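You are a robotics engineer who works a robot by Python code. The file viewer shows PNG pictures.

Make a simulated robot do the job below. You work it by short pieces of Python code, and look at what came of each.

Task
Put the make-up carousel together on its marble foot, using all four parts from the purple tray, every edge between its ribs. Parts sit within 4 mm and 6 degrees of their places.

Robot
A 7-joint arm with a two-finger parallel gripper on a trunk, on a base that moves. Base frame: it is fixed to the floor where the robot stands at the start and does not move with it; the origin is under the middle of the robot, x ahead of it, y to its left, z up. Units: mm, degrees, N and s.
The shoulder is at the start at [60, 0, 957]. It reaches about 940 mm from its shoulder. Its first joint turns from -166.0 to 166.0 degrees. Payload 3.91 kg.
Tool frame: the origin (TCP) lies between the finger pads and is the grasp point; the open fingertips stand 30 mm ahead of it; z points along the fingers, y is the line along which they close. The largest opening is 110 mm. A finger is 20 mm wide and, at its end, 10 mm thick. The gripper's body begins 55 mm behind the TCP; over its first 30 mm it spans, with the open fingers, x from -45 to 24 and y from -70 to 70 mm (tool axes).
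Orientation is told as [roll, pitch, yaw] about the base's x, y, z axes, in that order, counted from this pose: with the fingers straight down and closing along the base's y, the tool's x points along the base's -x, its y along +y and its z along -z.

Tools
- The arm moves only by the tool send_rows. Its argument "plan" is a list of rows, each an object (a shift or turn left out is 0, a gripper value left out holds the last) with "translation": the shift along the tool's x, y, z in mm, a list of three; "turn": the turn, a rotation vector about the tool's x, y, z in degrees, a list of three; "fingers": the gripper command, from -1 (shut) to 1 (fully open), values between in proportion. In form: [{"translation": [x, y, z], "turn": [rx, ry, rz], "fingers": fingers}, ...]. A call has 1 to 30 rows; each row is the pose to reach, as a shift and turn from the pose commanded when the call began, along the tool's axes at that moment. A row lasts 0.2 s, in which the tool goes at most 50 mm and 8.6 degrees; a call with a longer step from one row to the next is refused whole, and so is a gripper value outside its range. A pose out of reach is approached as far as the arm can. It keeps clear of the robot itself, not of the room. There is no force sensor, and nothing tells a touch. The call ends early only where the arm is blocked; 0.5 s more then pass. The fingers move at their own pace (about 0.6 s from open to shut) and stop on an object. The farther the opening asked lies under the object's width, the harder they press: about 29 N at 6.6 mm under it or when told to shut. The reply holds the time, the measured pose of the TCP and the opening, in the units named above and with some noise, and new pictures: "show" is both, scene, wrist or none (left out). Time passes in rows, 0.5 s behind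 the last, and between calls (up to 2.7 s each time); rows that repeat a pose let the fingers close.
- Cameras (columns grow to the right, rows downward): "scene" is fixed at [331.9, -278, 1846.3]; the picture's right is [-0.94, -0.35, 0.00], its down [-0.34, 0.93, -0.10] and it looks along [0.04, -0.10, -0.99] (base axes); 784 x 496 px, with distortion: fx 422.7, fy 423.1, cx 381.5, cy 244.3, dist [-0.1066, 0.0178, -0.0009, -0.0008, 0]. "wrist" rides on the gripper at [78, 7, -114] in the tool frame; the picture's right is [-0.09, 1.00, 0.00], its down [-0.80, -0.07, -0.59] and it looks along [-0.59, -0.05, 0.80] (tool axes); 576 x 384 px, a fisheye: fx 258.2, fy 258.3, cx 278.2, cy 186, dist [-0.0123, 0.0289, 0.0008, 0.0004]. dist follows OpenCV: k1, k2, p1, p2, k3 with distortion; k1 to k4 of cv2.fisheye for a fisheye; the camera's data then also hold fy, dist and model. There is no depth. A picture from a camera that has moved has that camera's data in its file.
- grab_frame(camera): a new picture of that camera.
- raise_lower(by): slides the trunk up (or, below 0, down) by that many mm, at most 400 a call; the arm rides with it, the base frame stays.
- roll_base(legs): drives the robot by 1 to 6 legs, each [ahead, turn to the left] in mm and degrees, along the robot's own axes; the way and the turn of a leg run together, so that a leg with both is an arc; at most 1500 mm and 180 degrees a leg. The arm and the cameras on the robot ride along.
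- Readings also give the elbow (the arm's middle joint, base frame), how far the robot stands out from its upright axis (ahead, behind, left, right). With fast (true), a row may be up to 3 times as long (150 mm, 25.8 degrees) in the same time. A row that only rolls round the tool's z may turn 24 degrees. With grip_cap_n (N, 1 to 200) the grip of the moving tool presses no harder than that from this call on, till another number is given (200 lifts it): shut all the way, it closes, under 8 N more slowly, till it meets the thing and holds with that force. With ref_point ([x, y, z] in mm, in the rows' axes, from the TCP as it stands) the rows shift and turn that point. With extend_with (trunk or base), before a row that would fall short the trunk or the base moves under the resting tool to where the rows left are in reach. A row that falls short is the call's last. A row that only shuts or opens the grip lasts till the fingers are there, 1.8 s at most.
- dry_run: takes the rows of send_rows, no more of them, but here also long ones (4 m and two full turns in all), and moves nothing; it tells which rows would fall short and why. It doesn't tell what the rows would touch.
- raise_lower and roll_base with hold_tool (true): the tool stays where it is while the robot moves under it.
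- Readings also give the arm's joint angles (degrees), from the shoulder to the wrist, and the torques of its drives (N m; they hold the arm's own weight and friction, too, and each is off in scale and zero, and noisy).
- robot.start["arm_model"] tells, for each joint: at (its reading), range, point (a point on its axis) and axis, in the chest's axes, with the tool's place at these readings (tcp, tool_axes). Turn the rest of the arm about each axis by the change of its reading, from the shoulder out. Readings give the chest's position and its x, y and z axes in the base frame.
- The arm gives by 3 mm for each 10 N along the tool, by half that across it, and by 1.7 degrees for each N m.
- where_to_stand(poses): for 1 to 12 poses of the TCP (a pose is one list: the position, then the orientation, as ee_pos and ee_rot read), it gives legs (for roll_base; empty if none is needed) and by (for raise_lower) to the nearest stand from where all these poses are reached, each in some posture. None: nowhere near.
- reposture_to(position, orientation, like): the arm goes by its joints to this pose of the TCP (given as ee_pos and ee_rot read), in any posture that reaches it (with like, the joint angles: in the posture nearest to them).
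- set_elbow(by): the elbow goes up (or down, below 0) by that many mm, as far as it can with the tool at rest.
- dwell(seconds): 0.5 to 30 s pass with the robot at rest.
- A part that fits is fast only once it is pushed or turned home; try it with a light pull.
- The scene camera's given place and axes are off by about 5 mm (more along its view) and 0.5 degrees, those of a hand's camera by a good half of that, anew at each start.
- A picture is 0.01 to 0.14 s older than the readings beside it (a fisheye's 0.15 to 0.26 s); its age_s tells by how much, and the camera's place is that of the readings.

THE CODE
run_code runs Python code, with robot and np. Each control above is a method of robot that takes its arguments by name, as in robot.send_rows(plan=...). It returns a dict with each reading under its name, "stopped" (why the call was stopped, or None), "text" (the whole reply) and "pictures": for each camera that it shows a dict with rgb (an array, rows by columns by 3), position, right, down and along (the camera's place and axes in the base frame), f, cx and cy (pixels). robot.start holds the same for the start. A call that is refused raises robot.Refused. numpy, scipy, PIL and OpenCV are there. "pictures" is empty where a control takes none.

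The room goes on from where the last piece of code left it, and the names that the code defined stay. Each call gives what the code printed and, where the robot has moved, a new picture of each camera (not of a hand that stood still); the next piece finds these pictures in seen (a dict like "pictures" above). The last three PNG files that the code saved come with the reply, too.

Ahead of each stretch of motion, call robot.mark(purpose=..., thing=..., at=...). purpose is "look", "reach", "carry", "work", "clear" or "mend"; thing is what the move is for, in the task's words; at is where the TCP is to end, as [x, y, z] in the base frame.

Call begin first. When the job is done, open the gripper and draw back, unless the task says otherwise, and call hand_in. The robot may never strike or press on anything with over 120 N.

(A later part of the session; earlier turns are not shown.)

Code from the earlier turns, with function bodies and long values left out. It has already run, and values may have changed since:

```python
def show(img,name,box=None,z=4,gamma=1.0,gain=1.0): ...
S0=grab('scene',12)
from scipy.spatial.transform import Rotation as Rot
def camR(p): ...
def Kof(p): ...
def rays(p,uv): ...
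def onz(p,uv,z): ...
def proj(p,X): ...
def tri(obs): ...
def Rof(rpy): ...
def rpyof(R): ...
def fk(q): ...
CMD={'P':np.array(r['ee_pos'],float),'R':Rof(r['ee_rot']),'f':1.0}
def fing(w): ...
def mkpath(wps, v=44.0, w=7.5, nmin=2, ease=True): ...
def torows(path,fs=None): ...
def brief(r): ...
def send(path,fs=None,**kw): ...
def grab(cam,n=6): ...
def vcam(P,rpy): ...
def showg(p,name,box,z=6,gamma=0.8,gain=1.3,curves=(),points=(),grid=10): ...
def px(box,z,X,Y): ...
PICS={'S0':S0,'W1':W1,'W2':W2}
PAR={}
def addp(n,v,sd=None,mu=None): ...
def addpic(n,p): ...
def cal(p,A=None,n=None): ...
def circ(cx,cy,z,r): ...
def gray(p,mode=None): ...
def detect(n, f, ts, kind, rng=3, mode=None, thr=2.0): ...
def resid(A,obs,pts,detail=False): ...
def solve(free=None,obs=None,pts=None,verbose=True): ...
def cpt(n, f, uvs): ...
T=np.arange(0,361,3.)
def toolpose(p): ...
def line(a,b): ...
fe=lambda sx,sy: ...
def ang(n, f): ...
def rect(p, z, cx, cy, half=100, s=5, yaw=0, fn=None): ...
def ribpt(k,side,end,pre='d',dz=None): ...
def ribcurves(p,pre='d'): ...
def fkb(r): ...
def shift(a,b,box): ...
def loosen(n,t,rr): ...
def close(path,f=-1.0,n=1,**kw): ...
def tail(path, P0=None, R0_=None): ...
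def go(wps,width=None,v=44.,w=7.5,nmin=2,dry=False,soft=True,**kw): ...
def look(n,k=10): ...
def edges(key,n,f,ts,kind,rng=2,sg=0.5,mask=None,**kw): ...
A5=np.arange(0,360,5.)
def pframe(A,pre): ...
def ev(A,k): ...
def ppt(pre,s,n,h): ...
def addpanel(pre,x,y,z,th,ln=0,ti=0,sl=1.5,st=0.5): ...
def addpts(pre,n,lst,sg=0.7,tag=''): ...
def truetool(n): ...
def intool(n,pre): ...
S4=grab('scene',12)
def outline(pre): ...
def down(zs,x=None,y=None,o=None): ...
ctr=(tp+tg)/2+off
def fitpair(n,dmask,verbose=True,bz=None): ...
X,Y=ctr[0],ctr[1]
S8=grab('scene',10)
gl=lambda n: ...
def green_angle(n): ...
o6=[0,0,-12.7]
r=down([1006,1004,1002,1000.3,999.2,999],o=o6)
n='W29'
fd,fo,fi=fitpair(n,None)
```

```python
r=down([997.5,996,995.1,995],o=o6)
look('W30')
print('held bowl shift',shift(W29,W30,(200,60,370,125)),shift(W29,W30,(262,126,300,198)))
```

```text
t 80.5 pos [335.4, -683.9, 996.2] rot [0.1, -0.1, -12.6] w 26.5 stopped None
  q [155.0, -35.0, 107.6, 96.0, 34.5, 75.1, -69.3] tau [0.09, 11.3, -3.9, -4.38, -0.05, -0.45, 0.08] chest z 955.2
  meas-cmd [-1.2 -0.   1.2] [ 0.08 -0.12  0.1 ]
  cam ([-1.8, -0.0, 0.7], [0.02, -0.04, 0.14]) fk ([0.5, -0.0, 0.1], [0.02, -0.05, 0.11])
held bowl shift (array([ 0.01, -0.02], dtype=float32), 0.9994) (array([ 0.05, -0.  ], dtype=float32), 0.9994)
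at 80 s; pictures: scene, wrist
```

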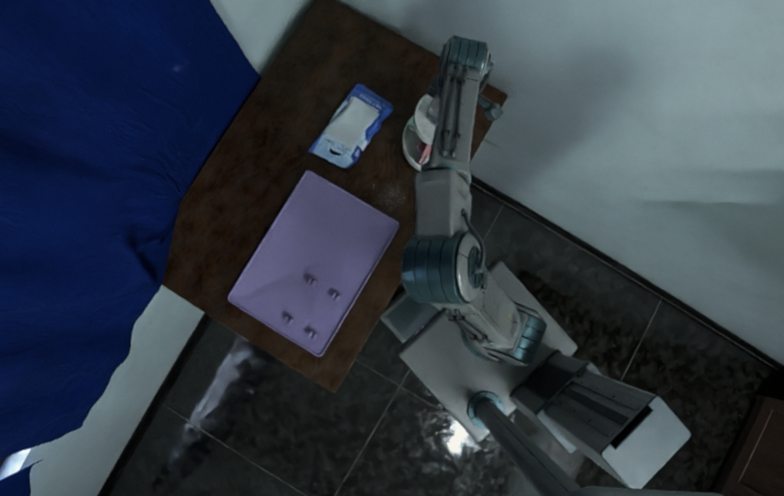

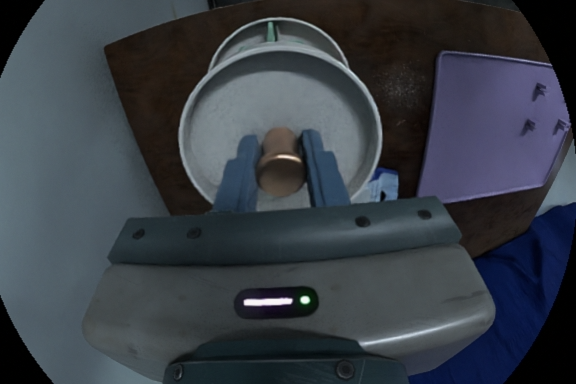

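```python
robot.mark(purpose='clear',thing='finished make-up carousel',at=[390,-480,1060])
p1=[(np.array([X,Y,998.6]),Rof(o6))]*2
save=dict(CMD); CMD['P']=p1[-1][0]; p2=tail(mkpath([([X,Y,1040],o6),([X+6,Y+28,1066],o6),([390,-480,1060],o6)],v=38)); CMD.update(save)
full=p1+p2; fs=[None,fing(56)]+[fing(56)]*2+[1.0]*(len(p2)-2)
print(np.round([p for p,_ in full]).tolist()); d=robot.dry_run(plan=torows(full,fs))['text']; print(d)
if 'every row is in reach' in d:
    r=send(full,fs); look('W31',14)
    S9=grab('scene',14); addpic('S9',S9)
    showg(S9,'a.png',(385,70,495,190),8,0.9,1.3)
    showg(W31,'b.png',(20,10,220,190),6,0.8,1.4)
```

```text
[[337.0, -684.0, 999.0], [337.0, -684.0, 999.0], [337.0, -684.0, 1012.0], [337.0, -684.0, 1042.0], [342.0, -658.0, 1066.0], [351.0, -621.0, 1066.0], [360.0, -585.0, 1065.0], [370.0, -548.0, 1064.0], [380.0, -512.0, 1062.0], [387.0, -489.0, 1061.0], [389.0, -482.0, 1060.0], [390.0, -480.0, 1060.0], [390.0, -480.0, 1060.0]]
every row is in reach
t 83.6 pos [392.1, -481.3, 1058.6] rot [0.1, 0.1, -13.0] w 109.5 stopped None
  q [105.2, -27.7, 82.6, 105.7, 27.9, 79.7, -44.1] tau [-0.67, 8.7, -4.92, -8.05, -0.07, -0.01, 0.13] chest z 954.8
  meas-cmd [ 2.1 -1.3 -1.4] [ 0.12  0.08 -0.3 ]
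  cam ([0.3, -1.6, -1.0], [0.06, 0.26, -0.24]) fk ([2.2, -0.8, -2.3], [0.12, 0.14, -0.25])
at 84 s; pictures: scene, wrist, a.png, b.png
```

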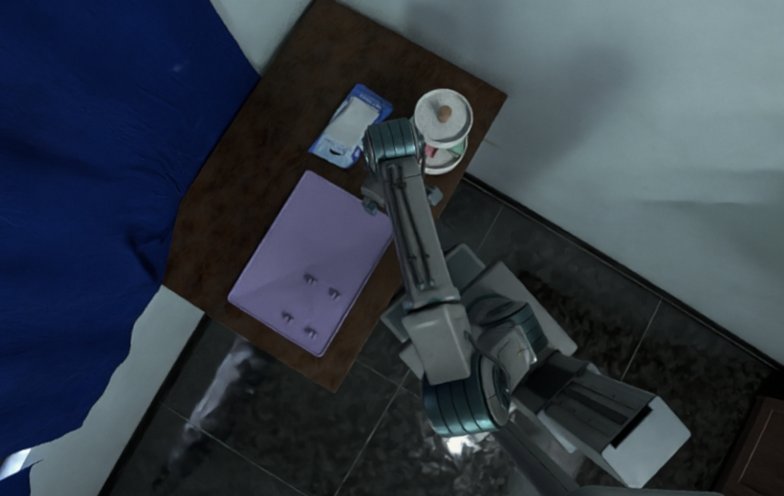

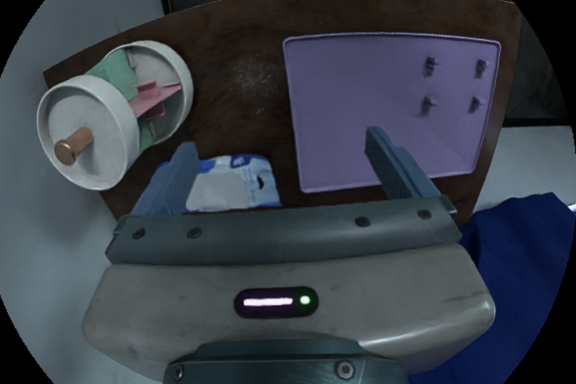

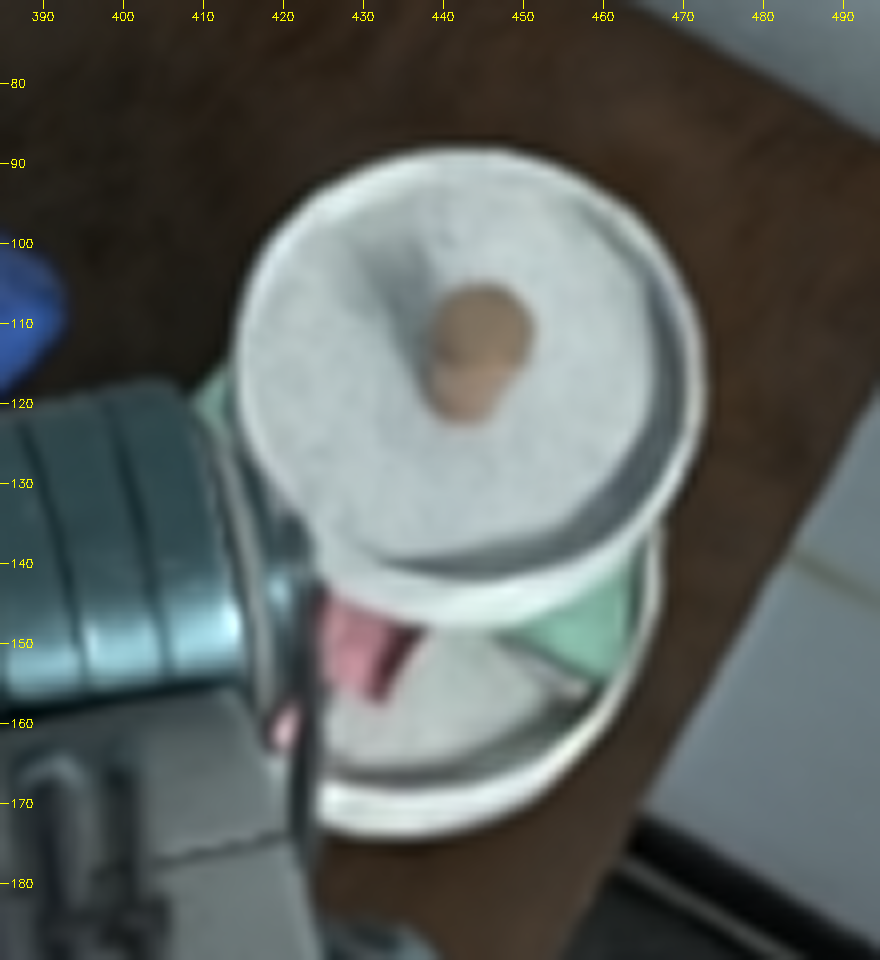

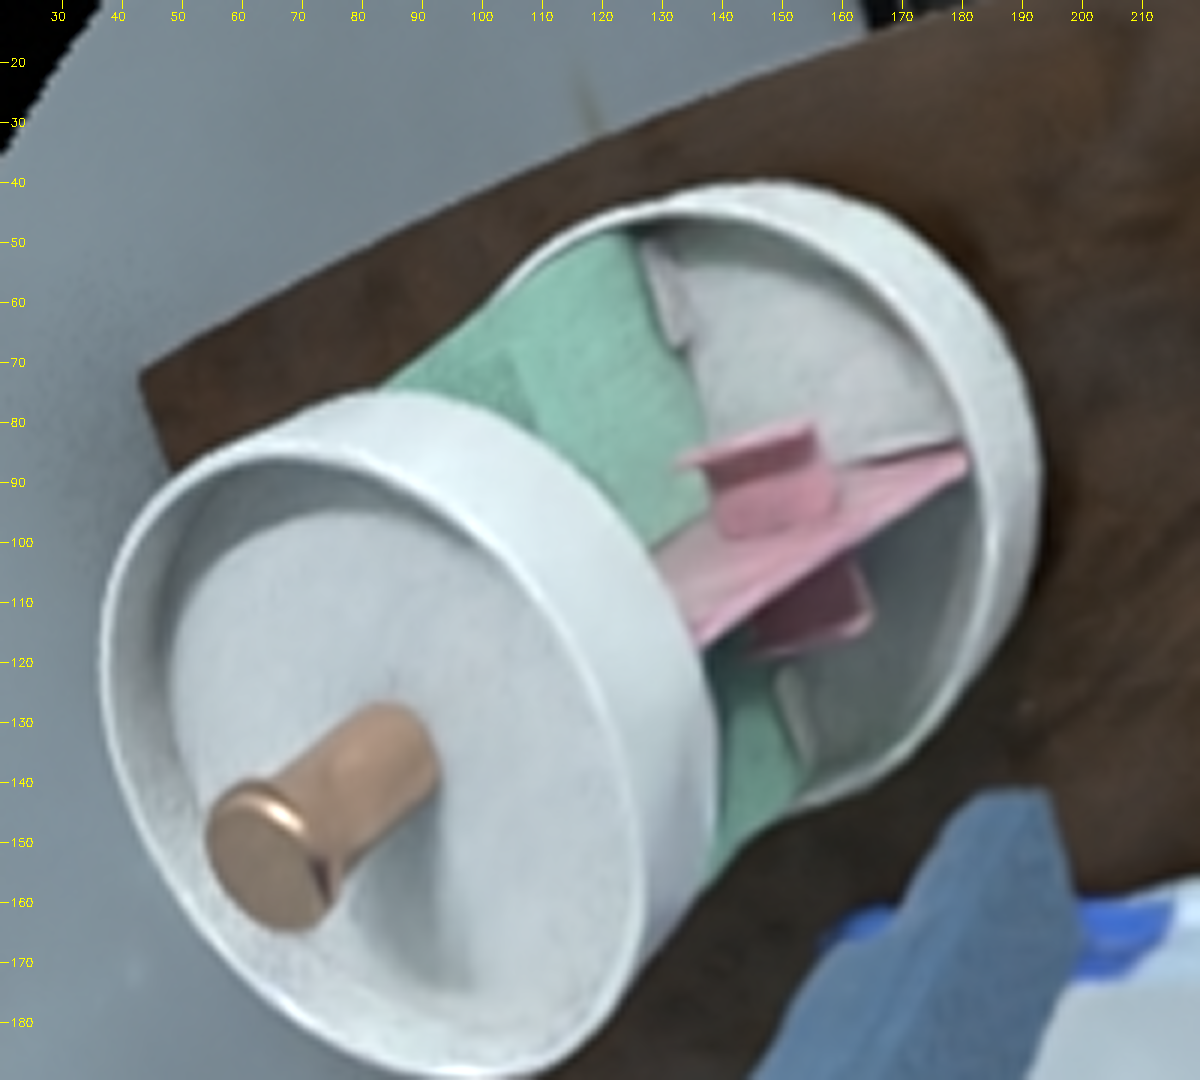

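```python
def tcirc(pre,r,dz=0):
    def f(A,t):
        t=np.radians(t); rr=ev(A,r); R=Rot.from_euler('xy',[A[pre+'a'],A[pre+'b']],degrees=True).as_matrix()
        return np.array([A[pre+'x'],A[pre+'y'],A[pre+'z']])+np.c_[rr*np.cos(t),rr*np.sin(t),np.full(len(t),ev(A,dz))]@R.T
    return f
for pre,z in (('FB',974),('FD',834)):
    addp(pre+'x',336.5);addp(pre+'y',-684.5);addp(pre+'z',z);addp(pre+'a',0,3);addp(pre+'b',0,3)
fb=tcirc('FB','lr'); fdd=tcirc('FD','dr'); fdb=tcirc('FD','dr+wall','dzb-dz'); fbb=tcirc('FB','lr+1.25','lzb-lz')
for it in range(3):
    edges('FBw','W31',fb,A5,'r',3,0.4)
    edges('FBs','S9',fb,np.arange(0,360,8.),'r',2,0.4,lambda u,v:v<130)
    edges('FDw','W31',fdd,A5,'r',3,0.4,lambda u,v:((u>108)&(v<58))|(u>160))
    edges('FDs','S9',fdd,np.arange(0,360,6.),'r',2,0.4,lambda u,v:(u>458)&(v>137))
    solve(free=[p+k for p in ('FB','FD') for k in 'xyzab'],obs=['FBw','FBs','FDw','FDs'],pts=[],verbose=it==2)
print('foot',PAR['fx'],PAR['fy'],'disc top',PAR['cz'],'dish bottom',PAR['FDz']-PAR['dz']+PAR['dzb'])
print('wipes shift',shift(S0,S4,(305,80,398,170)),'tray shift',shift(S0,S9,(225,285,262,325)))
showg(W31,'b.png',(20,10,220,200),6,0.8,1.4,curves=[proj(cal('W31'),f(PAR,T)) for f in (fb,fdd,fdb,fbb)])
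```

```text
{'FBx': '336.41~0.21', 'FBy': '-683.21~0.59', 'FBz': '976.53~0.61', 'FBa': '1.37~0.29', 'FBb': '0.05~0.36', 'FDx': '336.79~0.23', 'FDy': '-685.49~0.75', 'FDz': '830.81~1.91', 'FDa': '1.73~1.56', 'FDb': '-0.86~0.87'}
{'FBw': (72, np.float64(0.16), np.float64(0.51)), 'FBs': (30, np.float64(0.43), np.float64(0.32)), 'FDw': (38, np.float64(-0.11), np.float64(0.56)), 'FDs': (8, np.float64(0.29), np.float64(0.27))}
foot 337.10889413798077 -684.0851524376008 disc top 794.985454610164 dish bottom 793.6267400205534
wipes shift (array([-0.05, -0.17], dtype=float32), 0.9981) tray shift (array([ 0.39, -0.16], dtype=float32), 0.9621)
at 84 s; pictures: b.png
```

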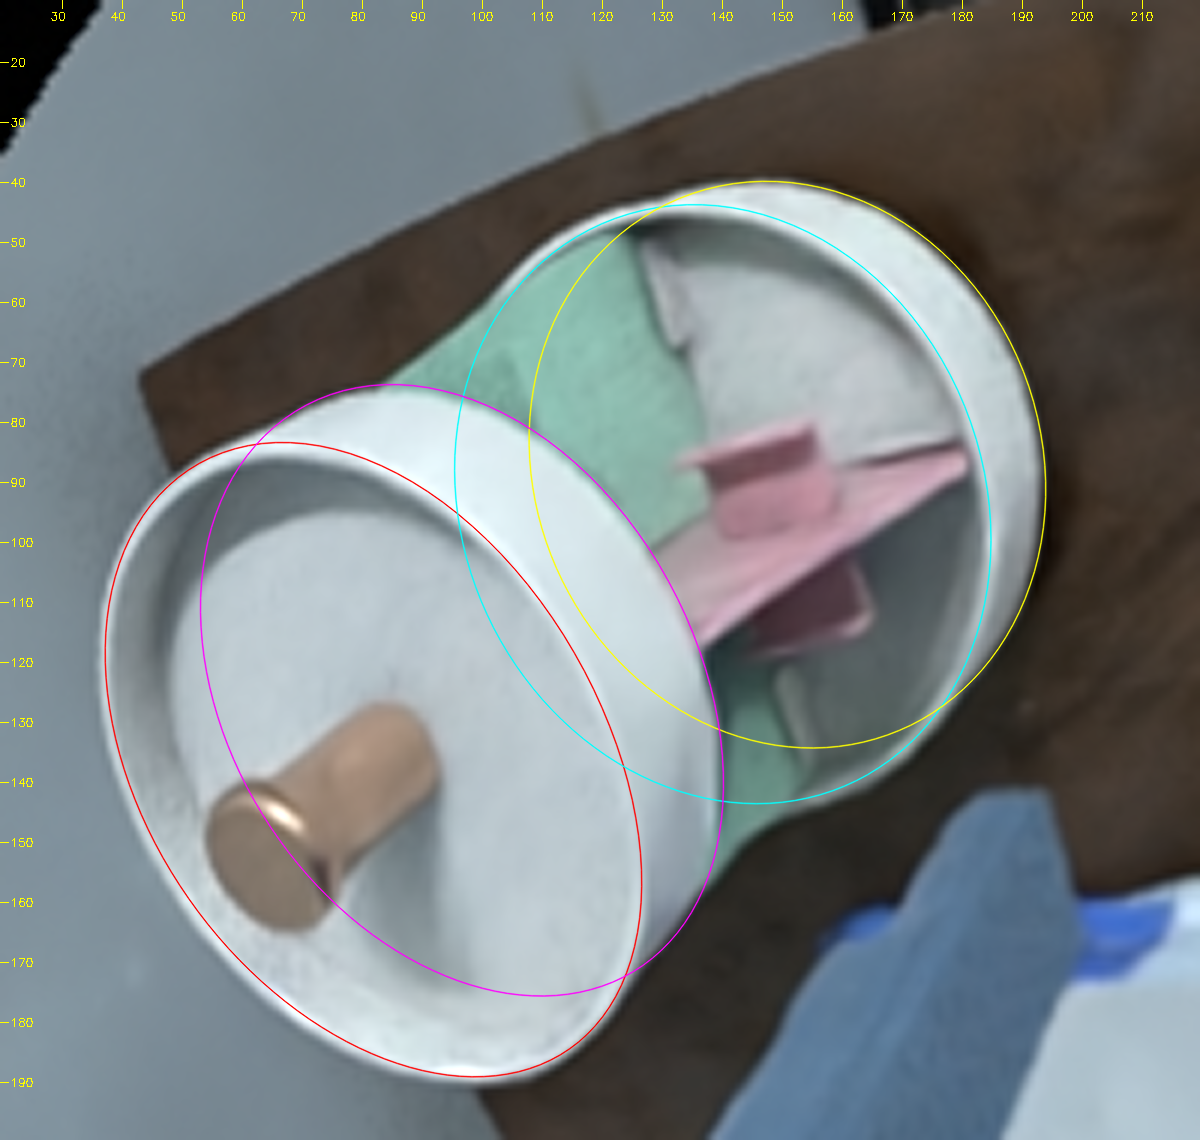

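Request:
hand_in()

```text
Handed in.
```

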